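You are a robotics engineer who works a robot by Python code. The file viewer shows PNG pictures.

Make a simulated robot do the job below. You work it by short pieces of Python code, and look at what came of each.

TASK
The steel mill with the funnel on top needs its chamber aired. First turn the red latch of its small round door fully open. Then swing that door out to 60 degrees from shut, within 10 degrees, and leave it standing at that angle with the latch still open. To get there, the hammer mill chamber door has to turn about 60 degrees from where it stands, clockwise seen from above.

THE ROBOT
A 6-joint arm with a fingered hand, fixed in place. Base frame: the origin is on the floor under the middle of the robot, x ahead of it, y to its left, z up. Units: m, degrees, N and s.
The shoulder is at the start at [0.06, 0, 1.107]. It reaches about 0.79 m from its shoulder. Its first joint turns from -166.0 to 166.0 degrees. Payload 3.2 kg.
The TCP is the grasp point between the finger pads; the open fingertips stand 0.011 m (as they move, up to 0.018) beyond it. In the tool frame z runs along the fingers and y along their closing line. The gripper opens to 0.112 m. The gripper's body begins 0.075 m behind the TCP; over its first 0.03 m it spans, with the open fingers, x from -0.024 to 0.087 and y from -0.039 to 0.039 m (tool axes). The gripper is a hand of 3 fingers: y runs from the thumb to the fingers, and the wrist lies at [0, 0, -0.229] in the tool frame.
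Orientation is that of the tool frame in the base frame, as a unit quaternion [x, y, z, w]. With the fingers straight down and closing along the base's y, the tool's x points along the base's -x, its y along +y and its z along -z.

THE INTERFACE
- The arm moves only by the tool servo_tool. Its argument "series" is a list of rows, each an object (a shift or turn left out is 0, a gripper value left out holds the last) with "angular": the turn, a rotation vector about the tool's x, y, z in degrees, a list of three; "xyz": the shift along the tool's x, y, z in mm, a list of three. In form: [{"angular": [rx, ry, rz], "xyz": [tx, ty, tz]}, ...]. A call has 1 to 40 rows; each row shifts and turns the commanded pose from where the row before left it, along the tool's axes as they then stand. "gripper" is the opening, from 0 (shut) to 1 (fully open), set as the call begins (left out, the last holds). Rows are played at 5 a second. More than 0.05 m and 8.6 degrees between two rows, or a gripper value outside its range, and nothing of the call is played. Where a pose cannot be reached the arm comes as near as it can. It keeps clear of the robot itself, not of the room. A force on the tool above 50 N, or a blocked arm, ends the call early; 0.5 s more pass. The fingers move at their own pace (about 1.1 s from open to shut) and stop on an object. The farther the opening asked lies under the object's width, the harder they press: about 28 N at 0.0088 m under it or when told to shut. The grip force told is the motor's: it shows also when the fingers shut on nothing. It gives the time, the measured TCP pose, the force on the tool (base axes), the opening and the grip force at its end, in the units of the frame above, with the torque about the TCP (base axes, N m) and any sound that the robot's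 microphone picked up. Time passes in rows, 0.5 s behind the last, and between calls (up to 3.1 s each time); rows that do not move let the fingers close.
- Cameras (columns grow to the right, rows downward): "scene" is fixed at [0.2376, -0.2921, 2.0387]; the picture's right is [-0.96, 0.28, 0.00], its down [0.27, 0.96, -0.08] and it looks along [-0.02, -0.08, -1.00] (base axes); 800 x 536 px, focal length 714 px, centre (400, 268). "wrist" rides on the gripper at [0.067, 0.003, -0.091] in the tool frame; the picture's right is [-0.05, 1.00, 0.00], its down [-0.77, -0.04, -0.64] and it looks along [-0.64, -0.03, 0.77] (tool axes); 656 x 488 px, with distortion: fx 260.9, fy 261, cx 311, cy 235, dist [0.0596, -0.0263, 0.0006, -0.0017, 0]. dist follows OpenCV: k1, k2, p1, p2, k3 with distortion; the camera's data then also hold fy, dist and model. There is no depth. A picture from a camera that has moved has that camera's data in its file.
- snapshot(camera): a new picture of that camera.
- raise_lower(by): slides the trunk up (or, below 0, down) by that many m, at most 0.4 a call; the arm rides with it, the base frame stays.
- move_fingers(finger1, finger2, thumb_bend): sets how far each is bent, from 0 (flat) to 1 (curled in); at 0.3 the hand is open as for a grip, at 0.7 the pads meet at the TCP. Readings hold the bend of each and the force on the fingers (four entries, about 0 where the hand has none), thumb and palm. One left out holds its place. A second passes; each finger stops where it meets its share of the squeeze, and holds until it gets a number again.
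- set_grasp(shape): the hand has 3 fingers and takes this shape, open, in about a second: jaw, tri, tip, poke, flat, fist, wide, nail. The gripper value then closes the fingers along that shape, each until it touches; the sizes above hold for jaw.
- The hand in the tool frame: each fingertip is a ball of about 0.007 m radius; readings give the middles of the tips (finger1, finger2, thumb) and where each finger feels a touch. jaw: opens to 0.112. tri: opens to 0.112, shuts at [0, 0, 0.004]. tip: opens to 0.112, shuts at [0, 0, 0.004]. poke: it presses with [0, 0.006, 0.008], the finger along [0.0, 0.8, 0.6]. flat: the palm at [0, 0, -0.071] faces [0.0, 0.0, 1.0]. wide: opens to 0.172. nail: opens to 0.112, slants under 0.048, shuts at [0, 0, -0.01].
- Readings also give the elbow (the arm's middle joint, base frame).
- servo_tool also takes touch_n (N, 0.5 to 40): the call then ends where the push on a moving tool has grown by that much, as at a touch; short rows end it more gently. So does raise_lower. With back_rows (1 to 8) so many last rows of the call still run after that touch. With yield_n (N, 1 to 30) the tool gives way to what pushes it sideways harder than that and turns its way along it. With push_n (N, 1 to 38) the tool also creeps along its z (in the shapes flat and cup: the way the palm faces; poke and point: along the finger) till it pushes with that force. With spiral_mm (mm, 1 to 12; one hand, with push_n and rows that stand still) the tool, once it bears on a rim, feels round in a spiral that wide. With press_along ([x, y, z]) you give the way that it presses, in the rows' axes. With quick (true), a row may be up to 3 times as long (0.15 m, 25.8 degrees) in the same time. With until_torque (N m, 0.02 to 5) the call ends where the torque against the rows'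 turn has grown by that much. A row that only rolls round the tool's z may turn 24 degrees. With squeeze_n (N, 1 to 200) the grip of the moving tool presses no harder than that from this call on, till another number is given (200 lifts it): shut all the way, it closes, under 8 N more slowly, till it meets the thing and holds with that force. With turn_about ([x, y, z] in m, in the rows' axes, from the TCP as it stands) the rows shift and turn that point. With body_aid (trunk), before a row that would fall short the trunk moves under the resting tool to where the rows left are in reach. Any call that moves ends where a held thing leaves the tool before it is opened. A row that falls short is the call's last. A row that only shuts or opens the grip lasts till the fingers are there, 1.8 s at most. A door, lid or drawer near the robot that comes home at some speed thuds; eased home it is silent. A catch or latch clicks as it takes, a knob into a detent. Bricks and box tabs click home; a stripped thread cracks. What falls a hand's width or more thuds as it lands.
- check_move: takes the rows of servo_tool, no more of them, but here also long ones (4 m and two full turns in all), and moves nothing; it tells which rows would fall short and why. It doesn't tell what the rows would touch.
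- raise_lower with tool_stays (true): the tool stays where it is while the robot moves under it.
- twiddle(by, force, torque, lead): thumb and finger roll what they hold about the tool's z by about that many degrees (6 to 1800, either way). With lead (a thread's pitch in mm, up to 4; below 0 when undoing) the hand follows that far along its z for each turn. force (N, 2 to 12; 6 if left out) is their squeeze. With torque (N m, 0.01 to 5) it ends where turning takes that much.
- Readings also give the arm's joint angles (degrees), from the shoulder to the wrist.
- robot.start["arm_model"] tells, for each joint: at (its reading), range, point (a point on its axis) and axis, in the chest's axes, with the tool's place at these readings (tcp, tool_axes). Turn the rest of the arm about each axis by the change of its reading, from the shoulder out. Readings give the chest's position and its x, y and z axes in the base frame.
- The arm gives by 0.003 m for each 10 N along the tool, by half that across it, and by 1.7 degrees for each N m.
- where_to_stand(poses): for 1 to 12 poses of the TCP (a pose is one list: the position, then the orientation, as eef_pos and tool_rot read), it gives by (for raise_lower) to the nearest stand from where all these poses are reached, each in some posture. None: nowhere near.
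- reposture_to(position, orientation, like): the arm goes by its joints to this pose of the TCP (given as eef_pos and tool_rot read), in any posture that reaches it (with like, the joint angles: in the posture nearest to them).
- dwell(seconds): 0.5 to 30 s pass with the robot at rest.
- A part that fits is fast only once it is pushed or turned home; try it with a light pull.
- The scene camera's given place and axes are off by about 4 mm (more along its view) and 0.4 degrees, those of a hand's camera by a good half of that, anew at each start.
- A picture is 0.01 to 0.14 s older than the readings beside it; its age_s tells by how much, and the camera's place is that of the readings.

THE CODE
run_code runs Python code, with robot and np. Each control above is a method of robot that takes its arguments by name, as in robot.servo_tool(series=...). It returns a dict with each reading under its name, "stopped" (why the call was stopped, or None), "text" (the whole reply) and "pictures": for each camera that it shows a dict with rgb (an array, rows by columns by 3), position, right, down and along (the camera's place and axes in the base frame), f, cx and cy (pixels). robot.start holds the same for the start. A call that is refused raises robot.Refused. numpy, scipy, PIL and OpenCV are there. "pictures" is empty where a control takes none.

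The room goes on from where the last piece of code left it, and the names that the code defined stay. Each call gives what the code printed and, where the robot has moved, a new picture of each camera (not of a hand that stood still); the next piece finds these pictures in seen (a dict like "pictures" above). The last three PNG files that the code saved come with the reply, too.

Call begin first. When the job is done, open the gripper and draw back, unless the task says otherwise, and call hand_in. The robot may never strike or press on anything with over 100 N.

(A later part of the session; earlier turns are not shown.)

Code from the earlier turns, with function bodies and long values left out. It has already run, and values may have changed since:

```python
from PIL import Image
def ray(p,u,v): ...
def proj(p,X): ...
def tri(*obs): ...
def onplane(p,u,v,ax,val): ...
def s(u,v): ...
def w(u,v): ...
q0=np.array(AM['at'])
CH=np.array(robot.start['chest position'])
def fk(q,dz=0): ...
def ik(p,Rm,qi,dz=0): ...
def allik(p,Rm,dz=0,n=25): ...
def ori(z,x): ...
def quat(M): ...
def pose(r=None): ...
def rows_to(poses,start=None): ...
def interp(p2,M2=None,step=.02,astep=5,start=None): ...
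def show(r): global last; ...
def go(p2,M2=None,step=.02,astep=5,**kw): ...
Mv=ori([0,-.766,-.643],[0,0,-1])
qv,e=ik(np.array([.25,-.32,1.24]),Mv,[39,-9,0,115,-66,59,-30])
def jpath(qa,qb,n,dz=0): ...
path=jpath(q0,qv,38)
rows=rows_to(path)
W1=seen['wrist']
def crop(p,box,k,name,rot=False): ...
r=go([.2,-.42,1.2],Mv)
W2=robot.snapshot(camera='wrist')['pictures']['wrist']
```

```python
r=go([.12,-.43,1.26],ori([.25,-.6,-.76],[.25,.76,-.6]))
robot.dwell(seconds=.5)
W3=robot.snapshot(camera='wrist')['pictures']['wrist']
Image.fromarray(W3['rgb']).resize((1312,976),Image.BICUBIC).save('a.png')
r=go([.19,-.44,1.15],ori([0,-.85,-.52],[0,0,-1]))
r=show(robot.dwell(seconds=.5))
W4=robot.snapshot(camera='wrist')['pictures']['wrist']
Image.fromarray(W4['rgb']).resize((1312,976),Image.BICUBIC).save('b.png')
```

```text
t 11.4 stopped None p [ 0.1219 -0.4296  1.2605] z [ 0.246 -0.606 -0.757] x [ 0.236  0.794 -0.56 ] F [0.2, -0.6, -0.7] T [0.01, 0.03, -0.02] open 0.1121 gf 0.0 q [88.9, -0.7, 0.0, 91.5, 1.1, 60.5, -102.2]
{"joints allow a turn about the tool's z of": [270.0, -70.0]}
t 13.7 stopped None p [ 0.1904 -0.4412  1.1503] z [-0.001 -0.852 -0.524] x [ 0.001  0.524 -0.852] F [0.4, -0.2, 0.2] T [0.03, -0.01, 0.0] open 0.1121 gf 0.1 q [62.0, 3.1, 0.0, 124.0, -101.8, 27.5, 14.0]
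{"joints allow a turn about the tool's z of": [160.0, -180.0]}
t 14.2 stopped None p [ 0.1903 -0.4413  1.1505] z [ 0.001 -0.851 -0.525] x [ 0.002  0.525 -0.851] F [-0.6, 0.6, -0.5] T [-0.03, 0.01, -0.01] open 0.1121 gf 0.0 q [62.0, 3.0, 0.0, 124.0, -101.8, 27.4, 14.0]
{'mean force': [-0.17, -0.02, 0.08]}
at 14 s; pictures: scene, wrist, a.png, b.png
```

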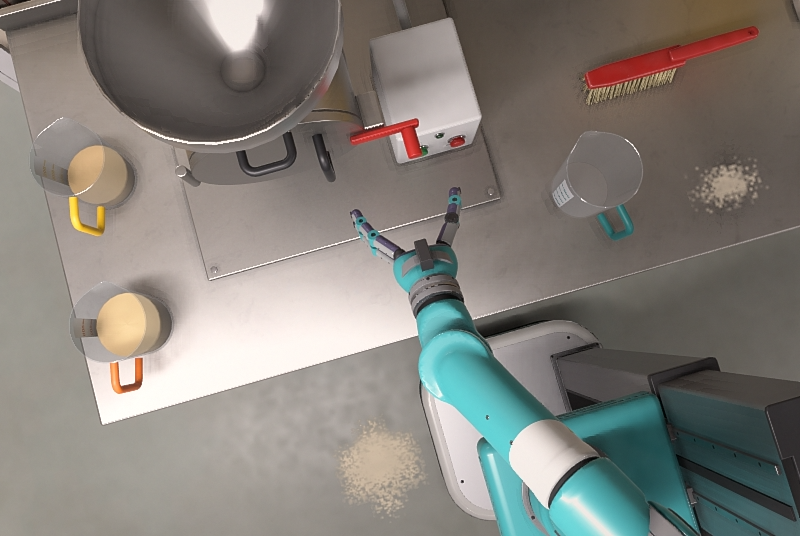

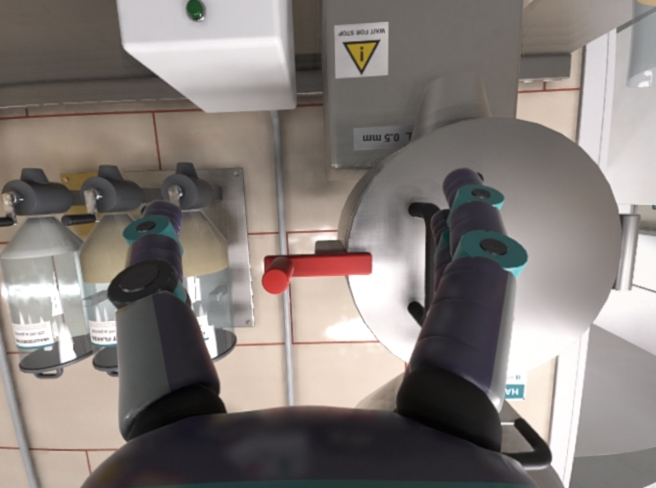

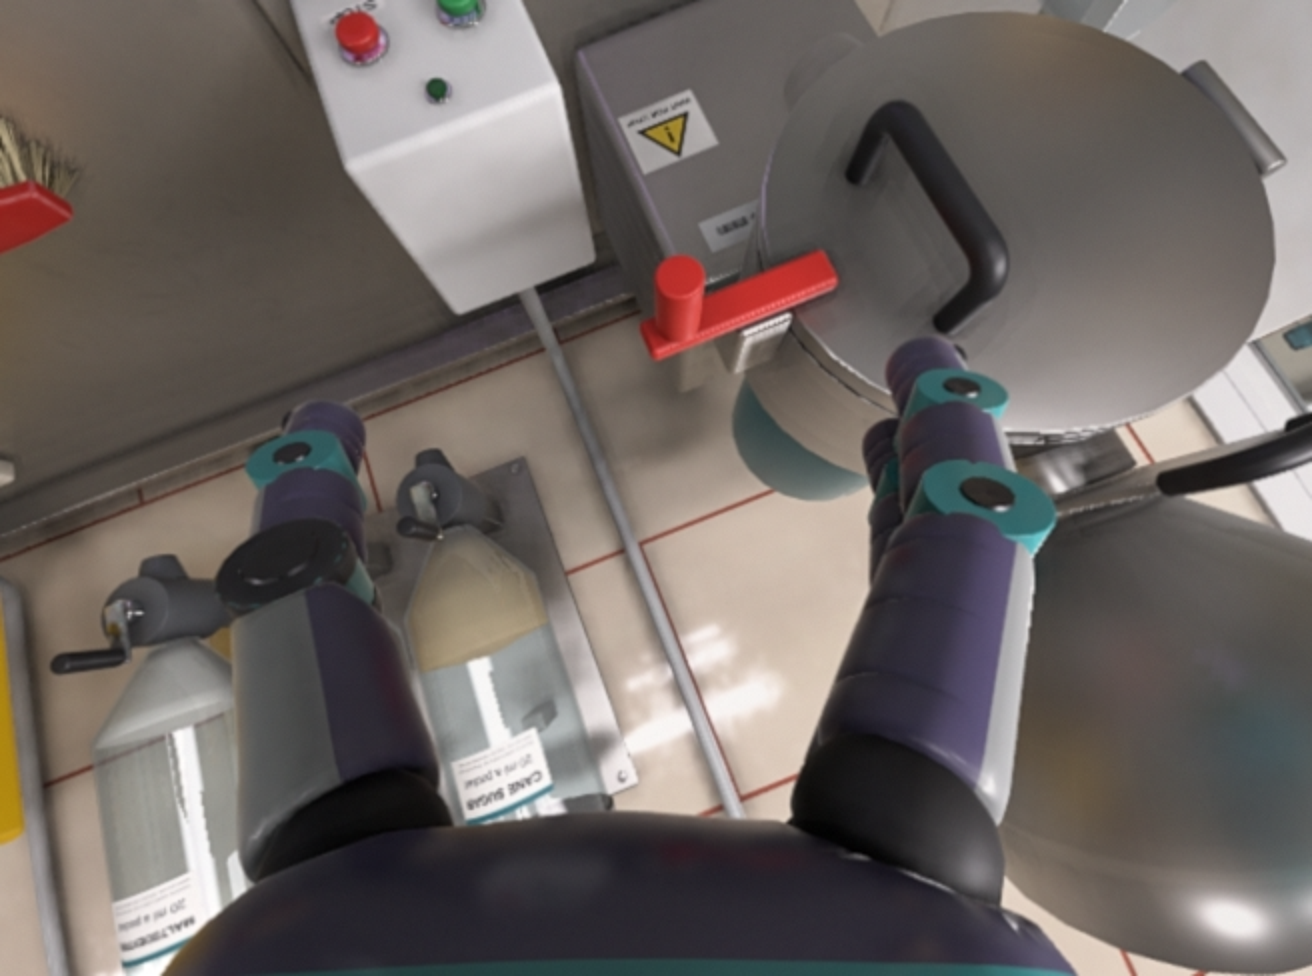

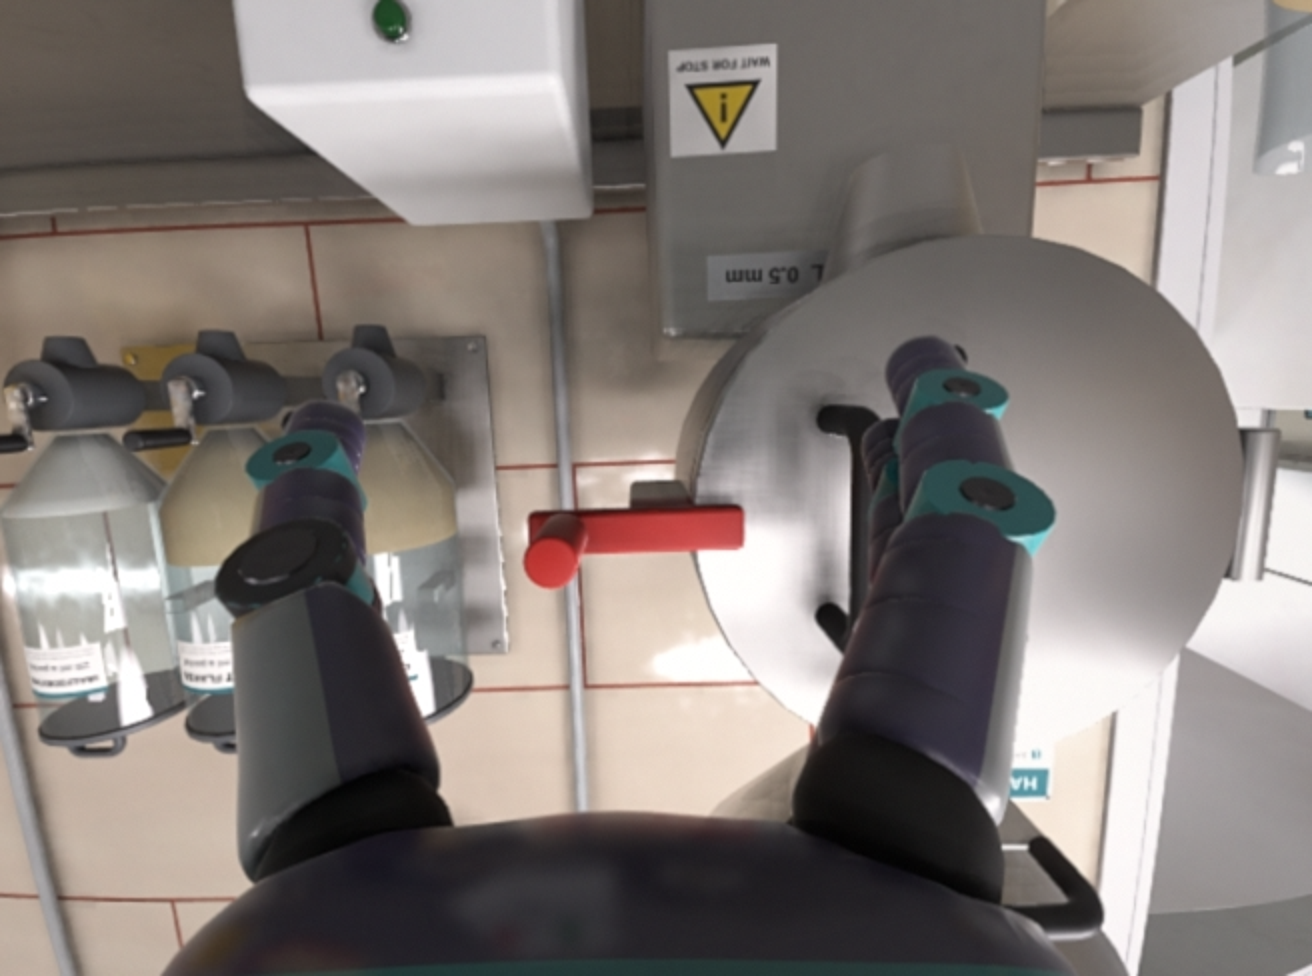

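```python
from PIL import ImageDraw
def zoom(p,c,h=70,k=5,marks=None):
    u0,v0=int(c[0]-h),int(c[1]-h)
    im=Image.fromarray(p['rgb']).crop((u0,v0,u0+2*h,v0+2*h)).resize((2*h*k,2*h*k),Image.BICUBIC)
    d=ImageDraw.Draw(im)
    for u in range((u0//10+1)*10,u0+2*h,10):
        x=(u-u0+.5)*k;d.line([x,0,x,8],fill='yellow');d.text((x-8,9),str(u),fill='blue')
    for v in range((v0//10+1)*10,v0+2*h,10):
        y=(v-v0+.5)*k;d.line([0,y,8,y],fill='yellow');d.text((9,y-5),str(v),fill='blue')
    if marks is not None:
        for u,v in proj(p,marks):
            x,y=(u-u0+.5)*k,(v-v0+.5)*k;d.ellipse([x-2,y-2,x+2,y+2],fill='lime')
    return im,(u0,v0)
def sheet(ims,name,nc=2):
    w_,h_=ims[0].size;S=Image.new('RGB',(w_*nc,h_*((len(ims)+nc-1)//nc)))
    for i,m in enumerate(ims):S.paste(m,((i%nc)*w_,(i//nc)*h_))
    S.save(name)
Z=[zoom(p,proj(p,[.195,-.515,1.2])[0]) for p in (W1,W2,W3,W4)]
print([z[1] for z in Z]);sheet([z[0] for z in Z],'a.png')
```

```text
[(197, 127), (238, 161), (305, 80), (251, 208)]
at 14 s; pictures: a.png
```

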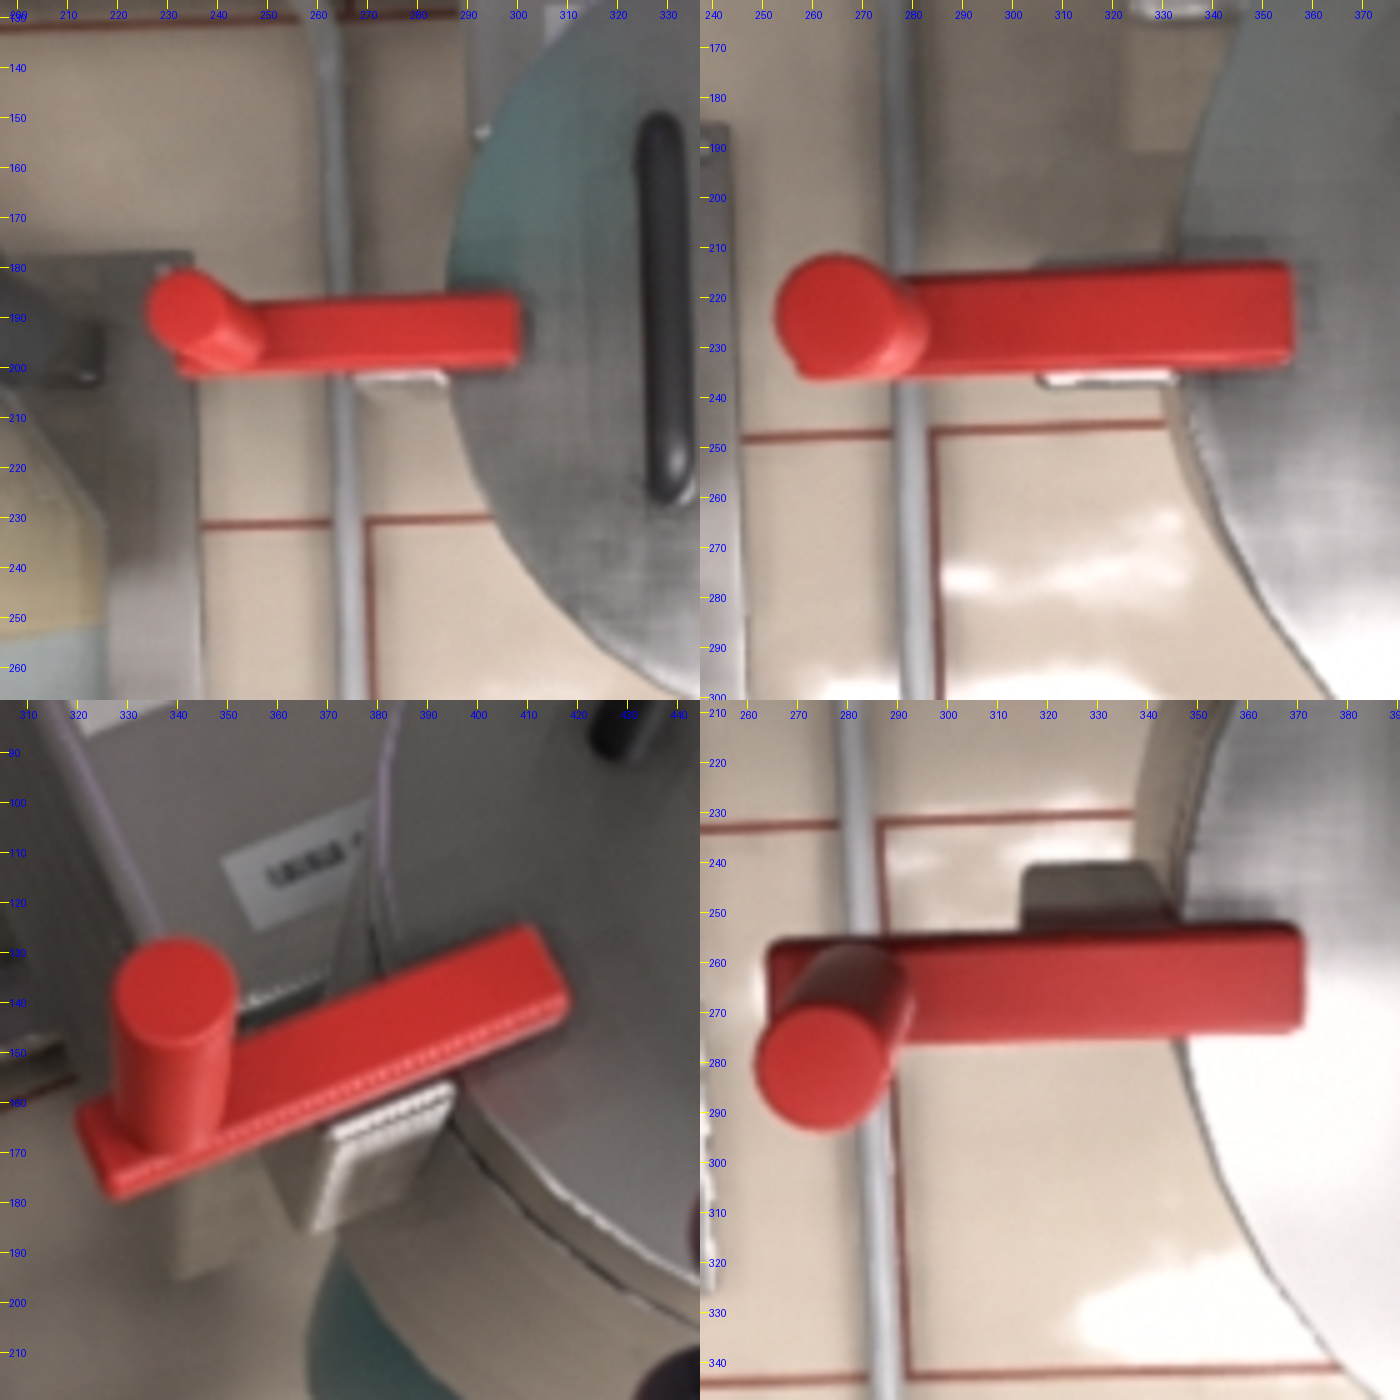

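```python
Ws=[W1,W2,W3,W4]
def zz(i,x,y):
    u0,v0=Z[i][1];return (Ws[i],u0+(x-700*(i%2))/5-.5,v0+(y-700*(i//2))/5-.5)
print('knob end',tri(zz(0,187,308),zz(1,836,315),zz(2,175,990),zz(3,821,1068)))
print(' +W0',tri(zz(0,187,308),zz(1,836,315),zz(2,175,990),zz(3,821,1068),w(108,515)))
print('tip mid front',tri(zz(0,520,327),zz(1,1294,311),zz(2,550,960),zz(3,1303,980)))
print('blk top front -x',tri(zz(0,355,375),zz(1,1040,383),zz(2,328,1137)))
print('blk top front +x',tri(zz(0,446,375),zz(1,1176,381),zz(2,455,1085)))
print('blk on plane',[onplane(*zz(1,x,383),1,-.528) for x in (1036,1178)])
print('bar on plane',[onplane(*zz(3,x,y),1,-.519) for x,y in ((767,942),(1302,925),(1302,1030))])
print('hinge top',tri((W2,594,249),(W3,1272/2,166/2),(W4,1246/2,578/2)),tri((W2,594,249),(W3,1272/2,166/2),s(165,685)))
print('hinge bot',tri((W2,591,179),(W3,1196/2,70/2),(W4,1262/2,430/2)))
print('handle top foot',tri((W2,397,269),(W3,947/2,322/2),(W4,829/2,615/2),w(95,853)))
print('handle bot foot',tri((W2,393,175),(W3,856/2,175/2),(W4,828/2,419/2),w(252,702)))
print('lamp',tri((W1,199,49),(W2,208,20),(W3,437/2,90/2),(W4,390/2,17/2),w(225,190)))
```

```text
knob end (array([ 0.1653, -0.489 ,  1.1931]), [0.0007, 0.0007, 0.0007, 0.0009])
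 +W0 (array([ 0.1645, -0.4924,  1.1931]), [0.001, 0.0007, 0.0027, 0.0004, 0.0026])
tip mid front (array([ 0.2343, -0.5251,  1.1932]), [0.0005, 0.0008, 0.0008, 0.0015])
blk top front -x (array([ 0.1918, -0.5341,  1.2033]), [0.0008, 0.0005, 0.0003])
blk top front +x (array([ 0.215 , -0.5326,  1.204 ]), [0.0005, 0.0005, 0.0002])
blk on plane [array([ 0.1914, -0.528 ,  1.2039]), array([ 0.2155, -0.528 ,  1.2048])]
bar on plane [array([ 0.1524, -0.519 ,  1.1821]), array([ 0.2318, -0.519 ,  1.1824]), array([ 0.2316, -0.519 ,  1.1983])]
hinge top (array([ 0.4309, -0.5365,  1.2224]), [0.0003, 0.0009, 0.0012]) (array([ 0.4317, -0.5355,  1.2224]), [0.001, 0.0004, 0.0014])
hinge bot (array([ 0.434 , -0.5388,  1.1646]), [0.0009, 0.002, 0.0018])
handle top foot (array([ 0.27  , -0.5382,  1.2339]), [0.0009, 0.0034, 0.0003, 0.0041])
handle bot foot (array([ 0.2695, -0.5384,  1.1527]), [0.001, 0.0033, 0.0006, 0.0041])
lamp (array([ 0.1041, -0.5599,  0.9911]), [0.0011, 0.0008, 0.0027, 0.0007, 0.0022])
at 14 s; pictures: none, as the robot has not moved
```

```python
r=go([.19,-.42,1.19])
r=show(robot.raise_lower(by=-.15,tool_stays=True));print(r['chest position'])
Mk=ori([0,-1,0],[0,0,-1])
path=interp([.165,-.44,1.193],Mk,astep=3)
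q=np.array(r['joint angles'])
for p,M in path:
    q,e=ik(p,M,q,r['chest position'][2]-CH[2]);print(q.round(0),round(e,4))
print(robot.check_move(series=rows_to(path))['text'])
```

```text
t 15.1 stopped None p [ 0.1899 -0.418   1.1882] z [ 0.001 -0.851 -0.525] x [ 0.002  0.525 -0.851] F [-0.4, 0.4, 0.3] T [0.0, 0.0, 0.01] open 0.1121 gf 0.1 q [59.7, -4.0, 0.0, 122.8, -84.1, 30.4, -5.8]
{"joints allow a turn about the tool's z of": [180.0, -160.0]}
t 17.9 stopped None p [ 0.1897 -0.4177  1.1884] z [-0.001 -0.852 -0.524] x [ 0.001  0.524 -0.852] F [-0.2, -0.5, 0.3] T [-0.01, -0.01, -0.04] open 0.1121 gf 0.1 q [59.7, -6.5, 0.0, 92.0, -50.9, 54.0, -59.9]
[0.0002, -0.0005, 0.9574]
[ 60.  -8.   0.  95. -54.  49. -55.] 0.0
[ 60.  -9.   0.  98. -58.  45. -49.] 0.0
[ 60.  -9.   0. 102. -63.  42. -42.] 0.0
[ 60. -10.   0. 104. -69.  38. -34.] 0.0
[ 60. -11.   0. 107. -76.  36. -26.] 0.0
[ 61. -11.   0. 110. -85.  34. -16.] 0.0
[ 61. -11.   0. 112. -95.  33.  -6.] 0.0
[  62.  -11.    0.  115. -105.   33.    4.] 0.0
[  62.  -11.    0.  117. -116.   34.   14.] 0.0
[  63.  -11.    0.  119. -126.   36.   23.] 0.0
[  64.  -10.    0.  121. -136.   39.   31.] 0.0
every row is in reach
fingertips at the last pose, as now bent (base frame): [[0.228, -0.445, 1.182], [0.228, -0.445, 1.202], [0.103, -0.444, 1.193]]
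at 18 s; pictures: scene, wrist
```

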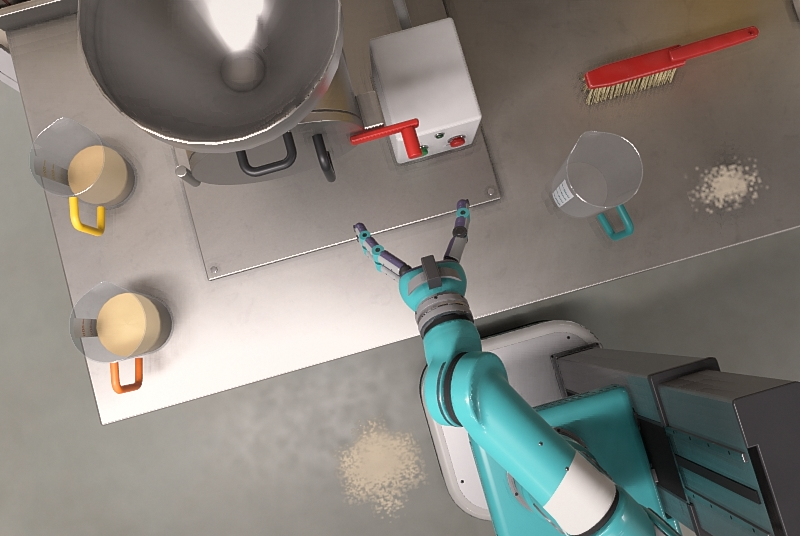

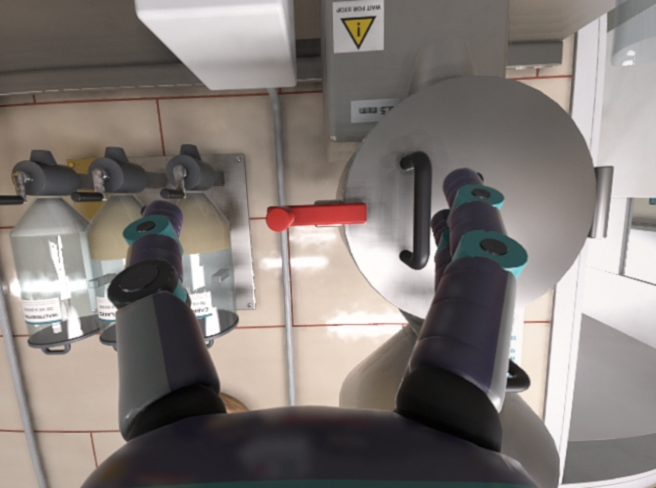

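```python
W5=seen['wrist']
r=show(robot.servo_tool(series=rows_to(path)+[{},{}],gripper=.45))
r=go([.165,-.47,1.193],Mk,step=.008)
r=show(robot.dwell(seconds=.5));print(r['fingertips'])
W6=robot.snapshot(camera='wrist')['pictures']['wrist'];S6=robot.snapshot(camera='scene')['pictures']['scene']
p,M=pose();tips=p+np.array(r['fingertips'])@M.T
K=np.array([[.165,-.49,1.193],[.165,-.525,1.193],[.2035,-.525,1.193]])
sheet([zoom(W6,proj(W6,K[0])[0],100,4,np.r_[K,tips])[0],zoom(S6,proj(S6,K[0])[0],50,8,np.r_[K,tips])[0]],'a.png')
```

```text
t 20.6 stopped None p [ 0.1655 -0.4408  1.1927] z [ 0.002 -1.    -0.   ] x [-0.002 -0.    -1.   ] F [1.0, -0.1, -0.5] T [0.01, 0.01, 0.01] open 0.0495 gf 0.2 q [63.5, -10.3, 0.0, 121.1, -135.4, 38.4, 30.4]
{'mean force': [-0.73, 0.01, 0.3], "joints allow a turn about the tool's z of": [140.0, -200.0]}
t 21.8 stopped None p [ 0.1659 -0.4696  1.1908] z [-0.    -1.    -0.002] x [-0.002  0.002 -1.   ] F [0.2, -0.6, 1.0] T [0.01, 0.01, -0.01] open 0.0495 gf 0.1 q [66.5, -5.2, 0.0, 116.2, -138.8, 36.0, 34.6]
{"joints allow a turn about the tool's z of": [140.0, -200.0]}
t 22.3 stopped None p [ 0.1659 -0.4691  1.1911] z [ 0.003 -1.    -0.001] x [-0.001  0.001 -1.   ] F [0.9, 0.0, -0.1] T [0.01, -0.02, 0.0] open 0.0495 gf 0.0 q [66.5, -5.2, 0.0, 116.3, -138.9, 36.0, 34.7]
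{'mean force': [0.01, 0.08, 0.08]}
[[0.0107, 0.0322, 0.0047], [-0.0104, 0.0316, 0.0039], [-0.0005, -0.0324, 0.0039]]
at 22 s; pictures: scene, wrist, a.png
```

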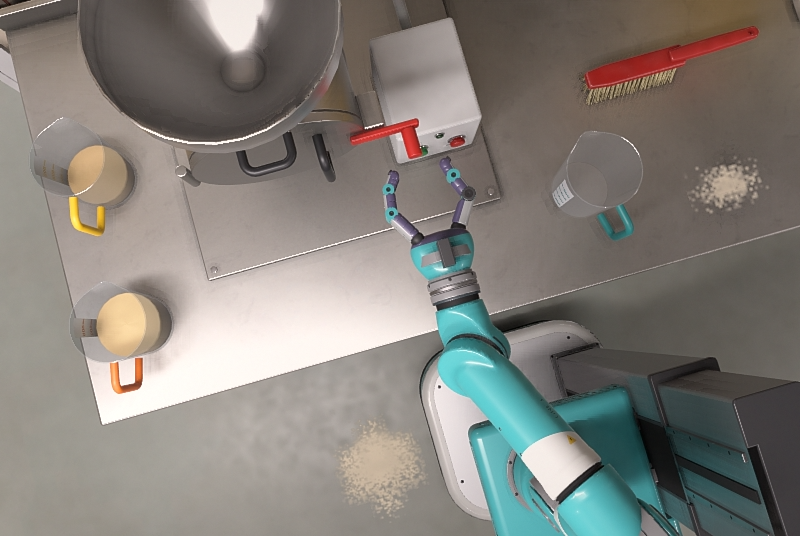

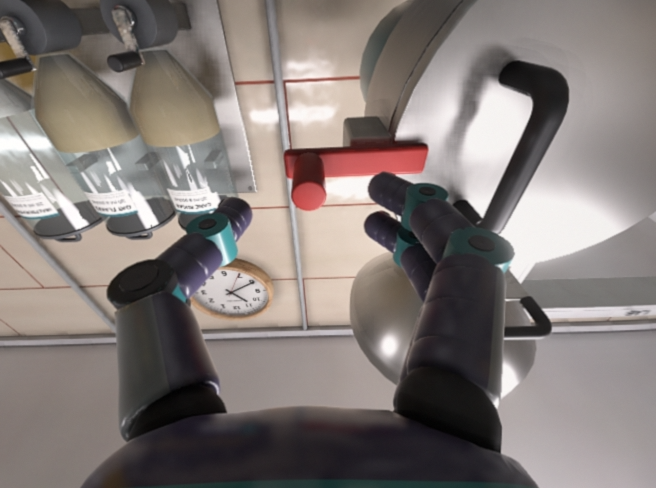

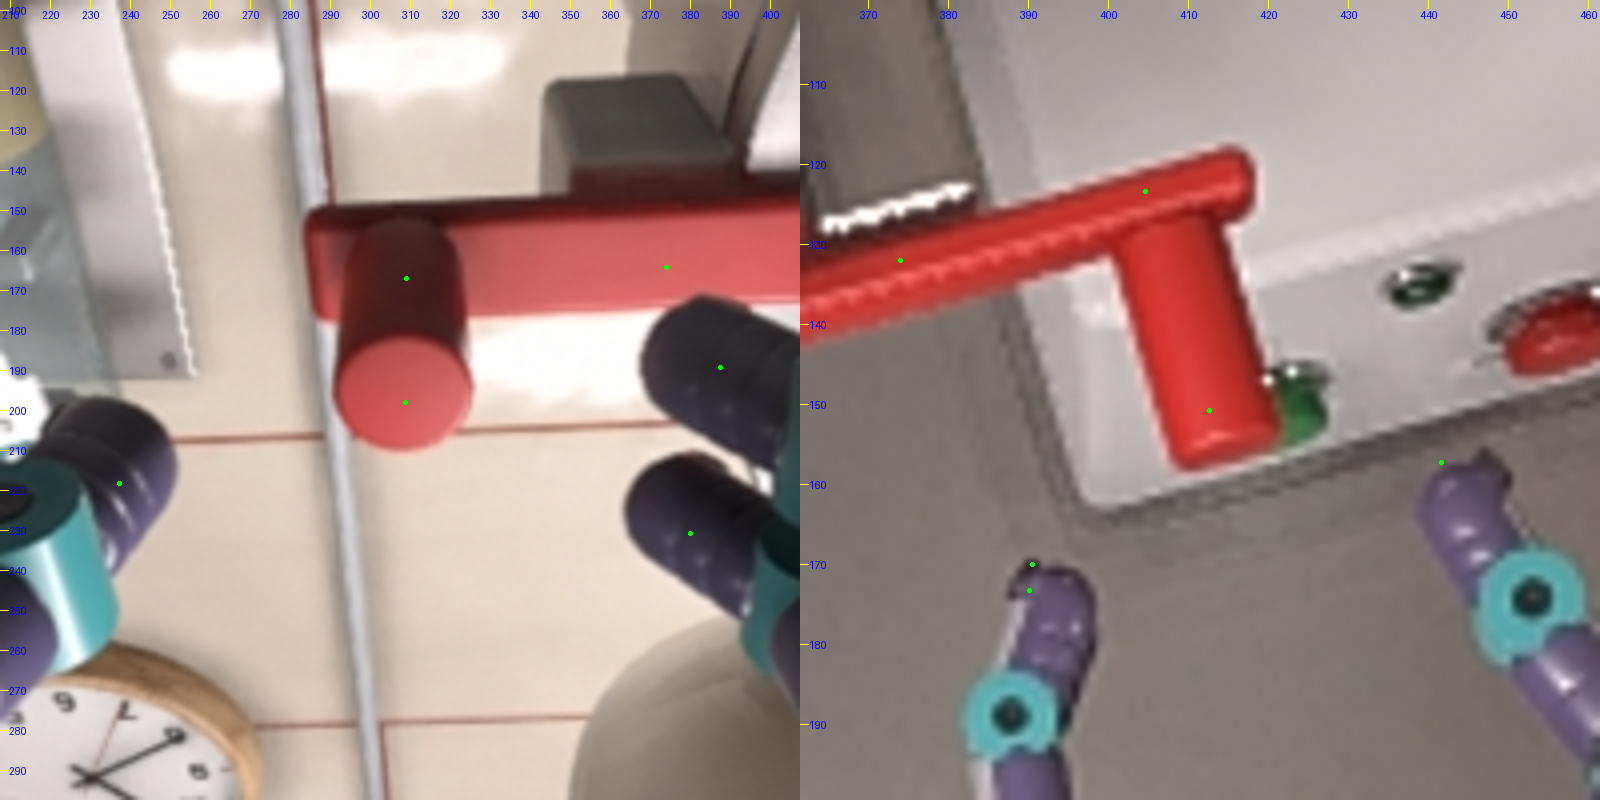

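```python
r=go([.165,-.503,1.193],Mk,step=.005,touch_n=4)
r=show(robot.dwell(seconds=.5))
r=show(robot.servo_tool(series=[{}]*8,gripper=0,squeeze_n=14));print(r['text'])
```

```text
t 24.2 stopped None p [ 0.1649 -0.5038  1.1955] z [-0.002 -1.    -0.   ] x [ 0.006 -0.    -1.   ] F [-0.2, -0.4, 0.3] T [0.01, -0.06, 0.0] open 0.0495 gf 0.0 q [69.0, 0.7, 0.0, 109.0, -139.3, 33.3, 36.3]
{"joints allow a turn about the tool's z of": [130.0, -210.0]}
t 24.7 stopped None p [ 0.1647 -0.5042  1.1954] z [-0.005 -1.    -0.001] x [ 0.003  0.001 -1.   ] F [-0.2, -0.4, 0.4] T [-0.02, 0.02, 0.01] open 0.0495 gf 0.1 q [69.0, 0.8, 0.0, 108.9, -139.5, 33.2, 36.4]
{'mean force': [0.01, -0.09, -0.12]}
t 27.8 stopped None p [ 0.1646 -0.5048  1.1954] z [-0.002 -1.    -0.   ] x [ 0.002 -0.    -1.   ] F [-0.3, -0.3, 0.1] T [-0.03, 0.01, 0.02] open 0.0098 gf 9.9 q [69.0, 0.8, 0.0, 108.9, -139.5, 33.1, 36.4]
{'mean force': [-0.02, -0.07, 0.16], 'touch': [[0.0057, 0.0082, 0.0052], [-0.0061, 0.0062, 0.0043], [0.0007, -0.0086, 0.0028]], "joints allow a turn about the tool's z of": [130.0, -210.0]}
time_s: 27.8
eef_pos: [0.1646, -0.5048, 1.1954]
tool_rot: [0.501, 0.499, -0.5, 0.5]
ft_force: [-0.3, -0.3, 0.1]
mean force: [-0.02, -0.07, 0.16]
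wrist_torque: [-0.03, 0.01, 0.02]
opening: 0.0098
gripper_force: 9.9
shape: jaw
bend: [0.67, 0.68, 0.65]
finger forces: [4.7, 3.8, 0.1, 0.1, 8.5, 0.0]
fingertips: [[0.0104, 0.0094, 0.0055], [-0.0101, 0.0093, 0.0043], [-0.0006, -0.0141, 0.0028]]
touch: [[0.0057, 0.0082, 0.0052], [-0.0061, 0.0062, 0.0043], [0.0007, -0.0086, 0.0028]]
joint angles: [69.0, 0.8, 0.0, 108.9, -139.5, 33.1, 36.4]
elbow: [0.0745, -0.0364, 1.2537]
joints allow a turn about the tool's z of: [130.0, -210.0]
trunk travel left (down, up): [-0.44, 0.15]
chest position: [0.0002, -0.0006, 0.9574]
chest axes: [[1.0, -0.0001, 0.0001], [0.0001, 1.0, 0.0001], [-0.0001, -0.0001, 1.0]]
at 28 s; pictures: scene, wrist
```

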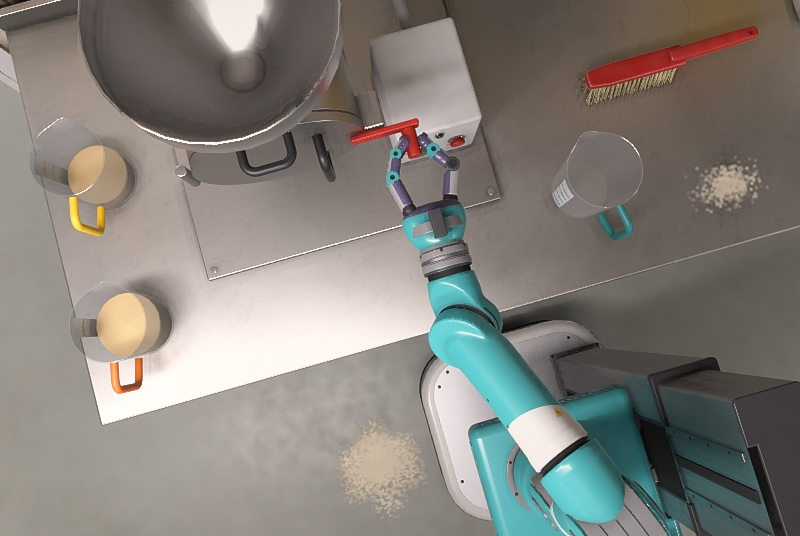

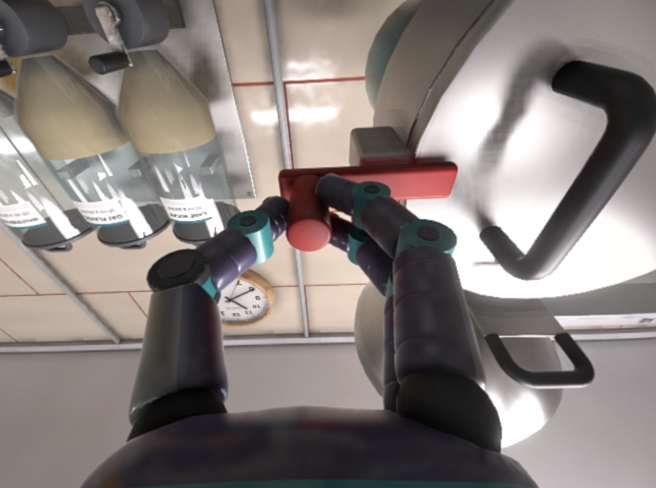

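```python
r=show(robot.servo_tool(series=[{'angular':[0,0,-2]}]*5+[{}]*2,turn_about=[0.001,.039,0],touch_n=5));print(r['text'])
```

```text
t 29.4 stopped None p [ 0.1656 -0.5053  1.2021] z [-0.002 -1.     0.   ] x [-0.169  0.    -0.986] F [-0.1, -1.0, -1.9] T [0.01, 0.02, 0.03] open 0.0103 gf 14.2 q [69.0, 0.5, 0.0, 107.9, -137.6, 32.1, 24.9]
{'mean force': [-0.24, -1.98, -2.3], 'touch': [[0.0067, 0.0073, 0.0033], [-0.006, 0.005, 0.0039], [0.001, -0.0089, 0.0034]], "joints allow a turn about the tool's z of": [150.0, -190.0]}
time_s: 29.4
eef_pos: [0.1656, -0.5053, 1.2021]
tool_rot: [-0.456, -0.54, 0.541, -0.455]
ft_force: [-0.1, -1.0, -1.9]
mean force: [-0.24, -1.98, -2.3]
wrist_torque: [0.01, 0.02, 0.03]
opening: 0.0103
gripper_force: 14.2
shape: jaw
bend: [0.68, 0.69, 0.65]
finger forces: [7.4, 5.1, 0.0, 0.0, 12.0, 0.1]
fingertips: [[0.0103, 0.0106, 0.0034], [-0.0101, 0.0093, 0.0043], [0.0004, -0.0123, 0.0028]]
touch: [[0.0067, 0.0073, 0.0033], [-0.006, 0.005, 0.0039], [0.001, -0.0089, 0.0034]]
joint angles: [69.0, 0.5, 0.0, 107.9, -137.6, 32.1, 24.9]
elbow: [0.0724, -0.0329, 1.2496]
joints allow a turn about the tool's z of: [150.0, -190.0]
trunk travel left (down, up): [-0.44, 0.15]
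chest position: [0.0002, -0.0009, 0.9574]
chest axes: [[1.0, 0.0, 0.0001], [0.0, 1.0, 0.0005], [-0.0001, -0.0005, 1.0]]
at 29 s; pictures: scene, wrist
```

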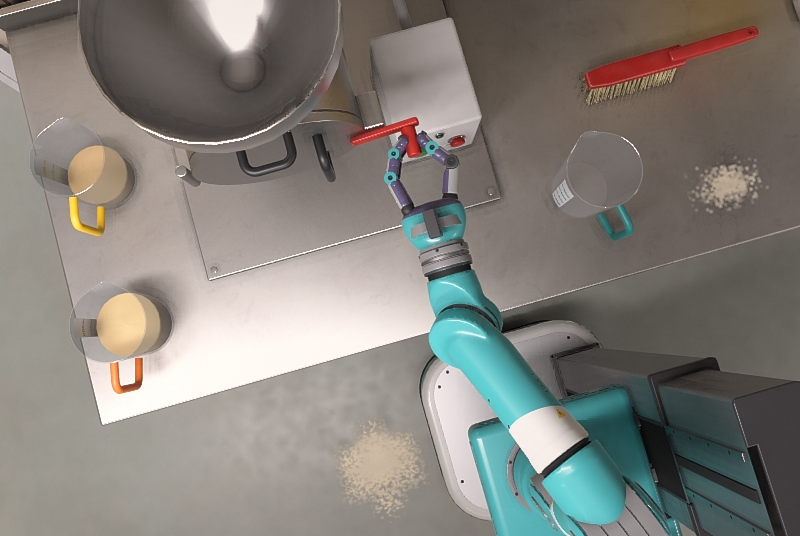

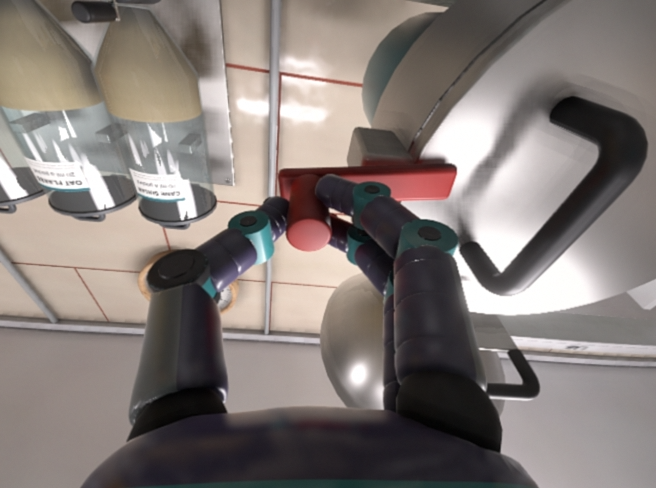

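```python
def roll():
    p,M=pose();return np.degrees(np.arctan2(-M[0,0],-M[2,0]))
for k in range(3):
    r=show(robot.servo_tool(series=[{'angular':[0,0,-2.5]}]*8+[{}]*2,turn_about=[0.001,.039,0],touch_n=6));print('roll',roll(),r['finger forces'])
    if r['stopped'] or np.linalg.norm(r['ft_force'])>9:break
```

```text
t 31.6 stopped None p [ 0.1692 -0.5052  1.2136] z [-0.005 -1.     0.002] x [-0.501  0.    -0.865] F [-1.0, -5.6, -2.7] T [0.03, 0.0, 0.01] open 0.0102 gf 14.7 q [68.1, 0.3, 0.0, 105.6, -132.3, 31.4, -0.6]
{'mean force': [-0.9, -5.35, -1.89], 'touch': [[0.0071, 0.0062, 0.0045], [-0.0061, 0.0062, 0.0035], [0.0011, -0.0089, 0.0032]], "joints allow a turn about the tool's z of": [170.0, -170.0]}
roll 30.0879744241034 [7.7, 5.6, 0.0, 0.1, 11.0, 0.0]
t 33.8 stopped None p [ 0.1792 -0.5049  1.224 ] z [-0.005 -1.    -0.002] x [-0.765  0.005 -0.643] F [-1.1, -2.9, -4.3] T [0.05, 0.04, 0.02] open 0.0102 gf 14.0 q [66.4, 0.8, 0.0, 102.6, -125.6, 31.6, -27.6]
{'mean force': [-1.55, -3.09, -3.68], 'touch': [[0.0068, 0.0067, 0.0037], [-0.0065, 0.0054, 0.0035], [0.0009, -0.0079, 0.0029]], "joints allow a turn about the tool's z of": [200.0, -140.0]}
roll 49.950374047209635 [10.6, 5.9, 0.1, 0.0, 11.0, 0.0]
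t 36.0 stopped None p [ 0.1895 -0.5039  1.2289] z [-0.009 -1.    -0.003] x [-0.939  0.01  -0.344] F [-2.9, -3.9, -2.9] T [0.03, 0.05, 0.03] open 0.0101 gf 14.0 q [64.3, 1.6, 0.0, 100.3, -120.8, 33.1, -53.3]
{'mean force': [-1.82, -3.68, -3.58], 'touch': [[0.0069, 0.0083, 0.0038], [-0.0067, 0.007, 0.0033], [0.0012, -0.0078, 0.0032]], "joints allow a turn about the tool's z of": [220.0, -120.0]}
roll 69.89010142325145 [11.2, 6.0, 0.0, 0.0, 10.6, 0.0]
at 36 s; pictures: scene, wrist
```

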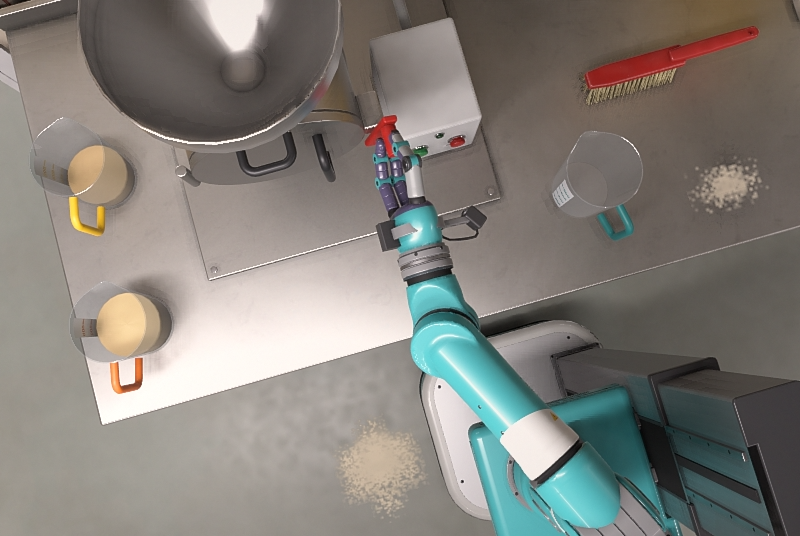

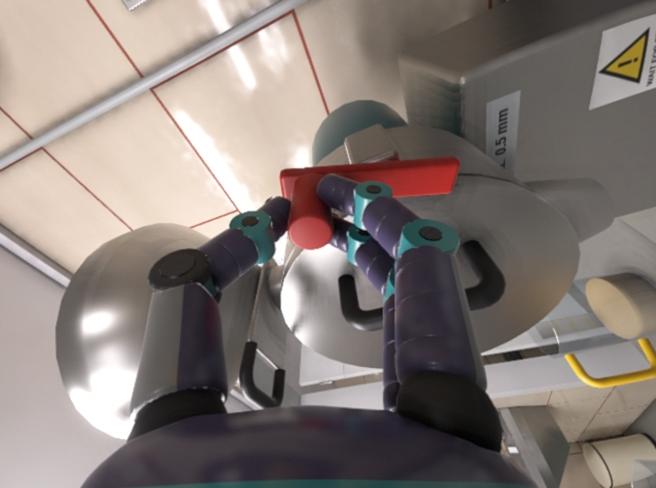

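```python
def tang(r):
    p,M=pose(r);return (M.T@np.array(r.get('mean force',r['ft_force']))).round(1)
for k in range(6):
    r=show(robot.servo_tool(series=[{'angular':[0,0,-1.25]}]*4+[{}]*3,turn_about=[0.001,.039,0],touch_n=5));print('roll',roll(),'Ftool',tang(r),r['finger forces'])
    if r['stopped'] or tang(r)[0]>7:break
```

```text
t 37.6 stopped None p [ 0.192  -0.5046  1.2305] z [-0.006 -1.     0.002] x [-0.965  0.005 -0.261] F [-1.5, -3.2, -4.1] T [0.04, 0.07, 0.0] open 0.0102 gf 13.5 q [64.0, 1.8, 0.0, 100.0, -121.1, 33.3, -58.1]
{'mean force': [-2.2, -2.58, -5.06], 'touch': [[0.0074, 0.0083, 0.0041], [-0.0057, 0.0074, 0.005], [0.0004, -0.0071, 0.0028]], "joints allow a turn about the tool's z of": [230.0, -110.0]}
roll 74.8851405902628 Ftool [3.4 4.3 2.6] [12.3, 7.2, 0.0, 0.0, 10.1, 0.0]
t 39.2 stopped None p [ 0.1968 -0.5035  1.2308] z [-0.01  -1.    -0.001] x [-0.984  0.01  -0.179] F [-2.6, -3.5, -5.4] T [0.02, 0.05, 0.02] open 0.0102 gf 13.5 q [63.2, 2.1, 0.0, 99.5, -119.8, 34.1, -64.5]
{'mean force': [-2.52, -3.85, -4.97], 'touch': [[0.0074, 0.0077, 0.0043], [-0.0063, 0.0065, 0.0041], [0.001, -0.0076, 0.0025]], "joints allow a turn about the tool's z of": [230.0, -110.0]}
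roll 79.69161492020653 Ftool [3.3 4.4 3.9] [12.6, 7.0, 0.0, 0.0, 10.1, 0.0]
t 40.8 stopped None p [ 0.1998 -0.5048  1.2323] z [-0.008 -1.    -0.   ] x [-0.996  0.008 -0.088] F [-4.1, -1.9, -3.6] T [0.04, 0.05, 0.0] open 0.0102 gf 13.8 q [62.6, 2.6, 0.0, 98.9, -119.4, 34.8, -70.5]
{'mean force': [-3.41, -2.26, -3.73], 'touch': [[0.0067, 0.008, 0.0043], [-0.0057, 0.0074, 0.004], [0.0009, -0.0076, 0.0027]], "joints allow a turn about the tool's z of": [240.0, -100.0]}
roll 84.97149878405904 Ftool [3.7 3.4 2.3] [13.1, 6.9, 0.0, 0.1, 10.7, 0.0]
t 42.4 stopped None p [ 0.2009 -0.5045  1.2308] z [-0.01  -1.    -0.006] x [-1.     0.01  -0.007] F [-5.2, -0.8, -5.7] T [0.09, 0.01, -0.01] open 0.0095 gf 14.0 q [62.2, 2.7, 0.0, 98.6, -118.6, 35.2, -76.2]
{'mean force': [-5.37, -1.38, -6.45], 'touch': [[0.0072, 0.0088, 0.0034], [-0.0057, 0.0068, 0.0039], [0.0009, -0.0062, 0.0035]], "joints allow a turn about the tool's z of": [250.0, -90.0]}
roll 89.59639620147131 Ftool [5.4 6.4 1.5] [13.6, 7.5, 0.1, 0.0, 9.0, 0.0]
t 43.8 stopped stopped in row 4: the force on the tool changed by as much as was asked; the commanded pose now lies on the row's line, as far along as the tool got p [ 0.2013 -0.5045  1.2307] z [-0.01  -1.    -0.005] x [-0.999  0.01   0.05 ] F [-4.7, -1.2, -3.7] T [0.03, -0.05, 0.0] open 0.0095 gf 13.9 q [62.3, 2.8, 0.0, 98.5, -118.6, 35.0, -79.3]
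{'touch': [[0.0068, 0.0088, 0.0037], [-0.0063, 0.0073, 0.0048], [0.0008, -0.0077, 0.0027]], "joints allow a turn about the tool's z of": [250.0, -90.0], 'stopped in row 4': "the force on the tool changed by as much as was asked; the commanded pose now lies on the row's line, as far along as the tool got"}
roll 92.837494265438 Ftool [4.5 3.9 1.3] [12.7, 7.7, 0.1, 0.0, 9.6, 0.0]
at 44 s; pictures: scene, wrist
```

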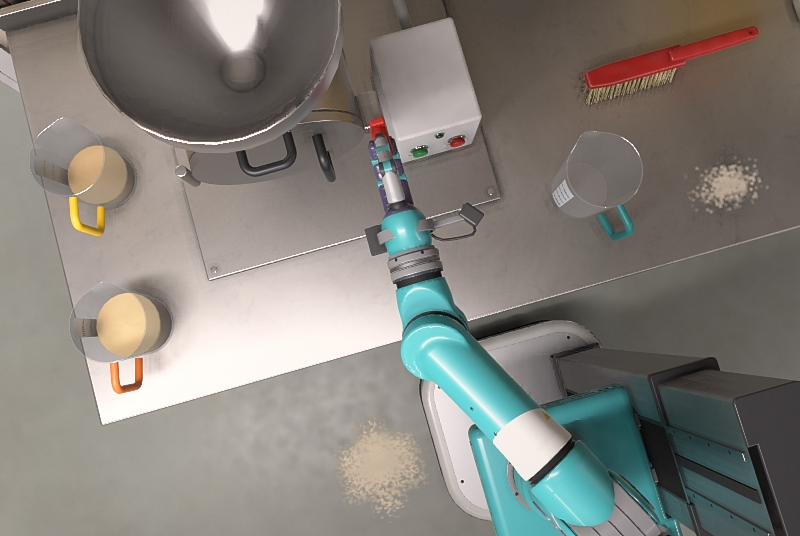

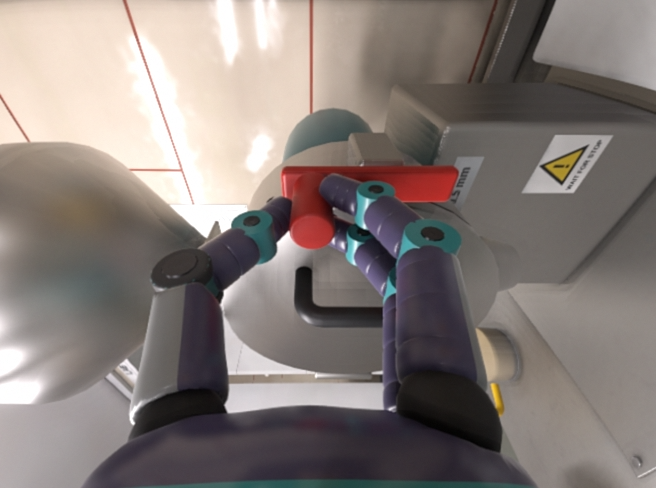

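```python
def barang(p):
    rgb=p['rgb'].astype(int);m=(rgb[...,0]>90)&(rgb[...,0]>1.7*rgb[...,1])&(rgb[...,0]>1.7*rgb[...,2])
    us=list(range(290,300))+list(range(412,450));vs=[np.nonzero(m[140:220,u])[0].min()+140 for u in us]
    return np.degrees(np.arctan(np.polyfit(us,vs,1)[0])),np.mean(vs[:10]),np.mean(vs[10:])
print(barang(seen['wrist']))
for k in range(4):
    r=show(robot.servo_tool(series=[{'xyz':[-.5,.1,0]}]*2+[{}]*4));print('roll',roll(),'Ftool',tang(r),r['finger forces'],barang(r['pictures']['wrist']))
    if r['stopped'] or tang(r)[0]>9:break
```

```text
(np.float64(-0.4083131854585768), np.float64(167.0), np.float64(166.0))
t 45.1 stopped None p [ 0.2014 -0.5044  1.2309] z [-0.007 -1.    -0.001] x [-0.998  0.007  0.064] F [-5.6, -1.5, -6.0] T [0.03, -0.06, -0.05] open 0.0095 gf 14.2 q [62.3, 2.7, 0.0, 98.7, -119.4, 34.9, -79.3]
{'mean force': [-5.1, -1.18, -6.76], 'touch': [[0.0071, 0.0092, 0.0043], [-0.0061, 0.0077, 0.0045], [0.0006, -0.0074, 0.0026]], "joints allow a turn about the tool's z of": [250.0, -90.0]}
Traceback (most recent call last):
  File "code18", line 8, in <module>
    r=show(robot.servo_tool(series=[{'xyz':[-.5,.1,0]}]*2+[{}]*4));print('roll',roll(),'Ftool',tang(r),r['finger forces'],barang(r['pictures']['wrist']))
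                                                                                                                                 ~~~~~~~~~~~~~^^^^^^^^^
KeyError: 'wrist'
at 45 s; pictures: scene, wrist
```

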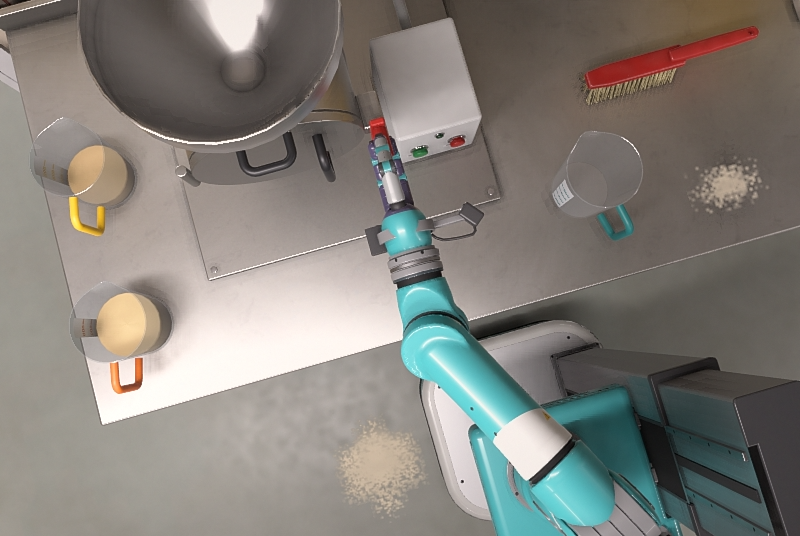

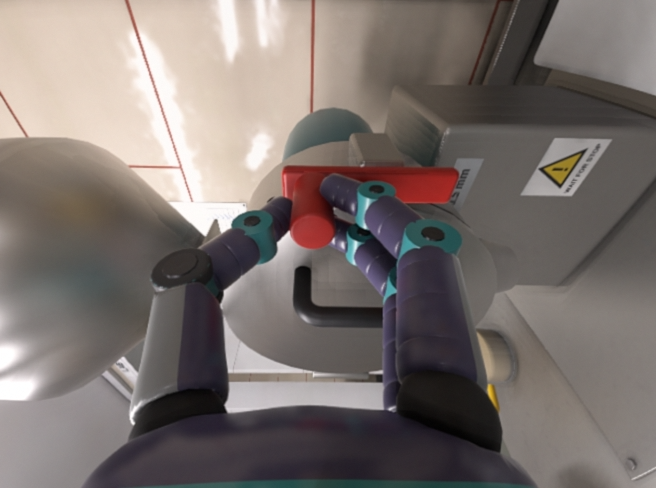

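```python
def snap(c='wrist'):return robot.snapshot(camera=c)['pictures'][c]
def latchang(p):
    rgb=p['rgb'].astype(int);m=(rgb[...,0]>90)&(rgb[...,0]>1.7*rgb[...,1])&(rgb[...,0]>1.7*rgb[...,2])
    us=list(range(290,300))+list(range(412,450));P=np.array([onplane(p,u,np.nonzero(m[140:220,u])[0].min()+140,1,-.533) for u in us])
    d=P[:10].mean(0)-P[10:].mean(0)
    return round(np.degrees(np.arctan2(d[2],-d[0])),1),P[:10].mean(0)
print(latchang(snap()))
for k in range(4):
    r=show(robot.servo_tool(series=[{'xyz':[-.5,.1,0]}]*2+[{}]*4));print('roll',roll(),'Ftool',tang(r),r['finger forces'],latchang(snap()))
    if r['stopped'] or tang(r)[0]>9:break
```

```text
(np.float64(90.0), array([ 0.1909, -0.533 ,  1.2404]))
t 46.4 stopped None p [ 0.2021 -0.5027  1.2317] z [-0.007 -1.     0.   ] x [-0.998  0.007  0.064] F [-8.4, -3.9, -4.7] T [0.03, -0.04, -0.09] open 0.0095 gf 13.7 q [62.1, 2.7, 0.0, 98.8, -119.6, 35.2, -79.2]
{'mean force': [-7.82, -2.35, -4.73], 'touch': [[0.0064, 0.0092, 0.0051], [-0.0058, 0.0071, 0.004], [0.0003, -0.0067, 0.003]], "joints allow a turn about the tool's z of": [250.0, -90.0]}
roll 93.64564687120821 Ftool [7.5 5.2 2.4] [13.5, 6.6, 0.1, 0.0, 9.3, 0.1] (np.float64(90.2), array([ 0.1911, -0.533 ,  1.2403]))
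t 47.7 stopped None p [ 0.2023 -0.5027  1.2316] z [-0.01 -1.    0.  ] x [-0.998  0.01   0.064] F [-10.1, -1.9, -5.0] T [0.03, 0.01, -0.05] open 0.0095 gf 13.9 q [62.0, 2.8, 0.0, 98.7, -119.6, 35.4, -79.3]
{'mean force': [-9.82, -2.26, -4.85], 'touch': [[0.0072, 0.0089, 0.0051], [-0.006, 0.0066, 0.0038], [-0.0003, -0.007, 0.0035]], "joints allow a turn about the tool's z of": [250.0, -90.0]}
roll 93.64569055948485 Ftool [9.5 5.5 2.4] [14.5, 5.8, 0.0, 0.1, 9.0, 0.1] (np.float64(90.1), array([ 0.1911, -0.533 ,  1.2403]))
at 48 s; pictures: scene, wrist
```

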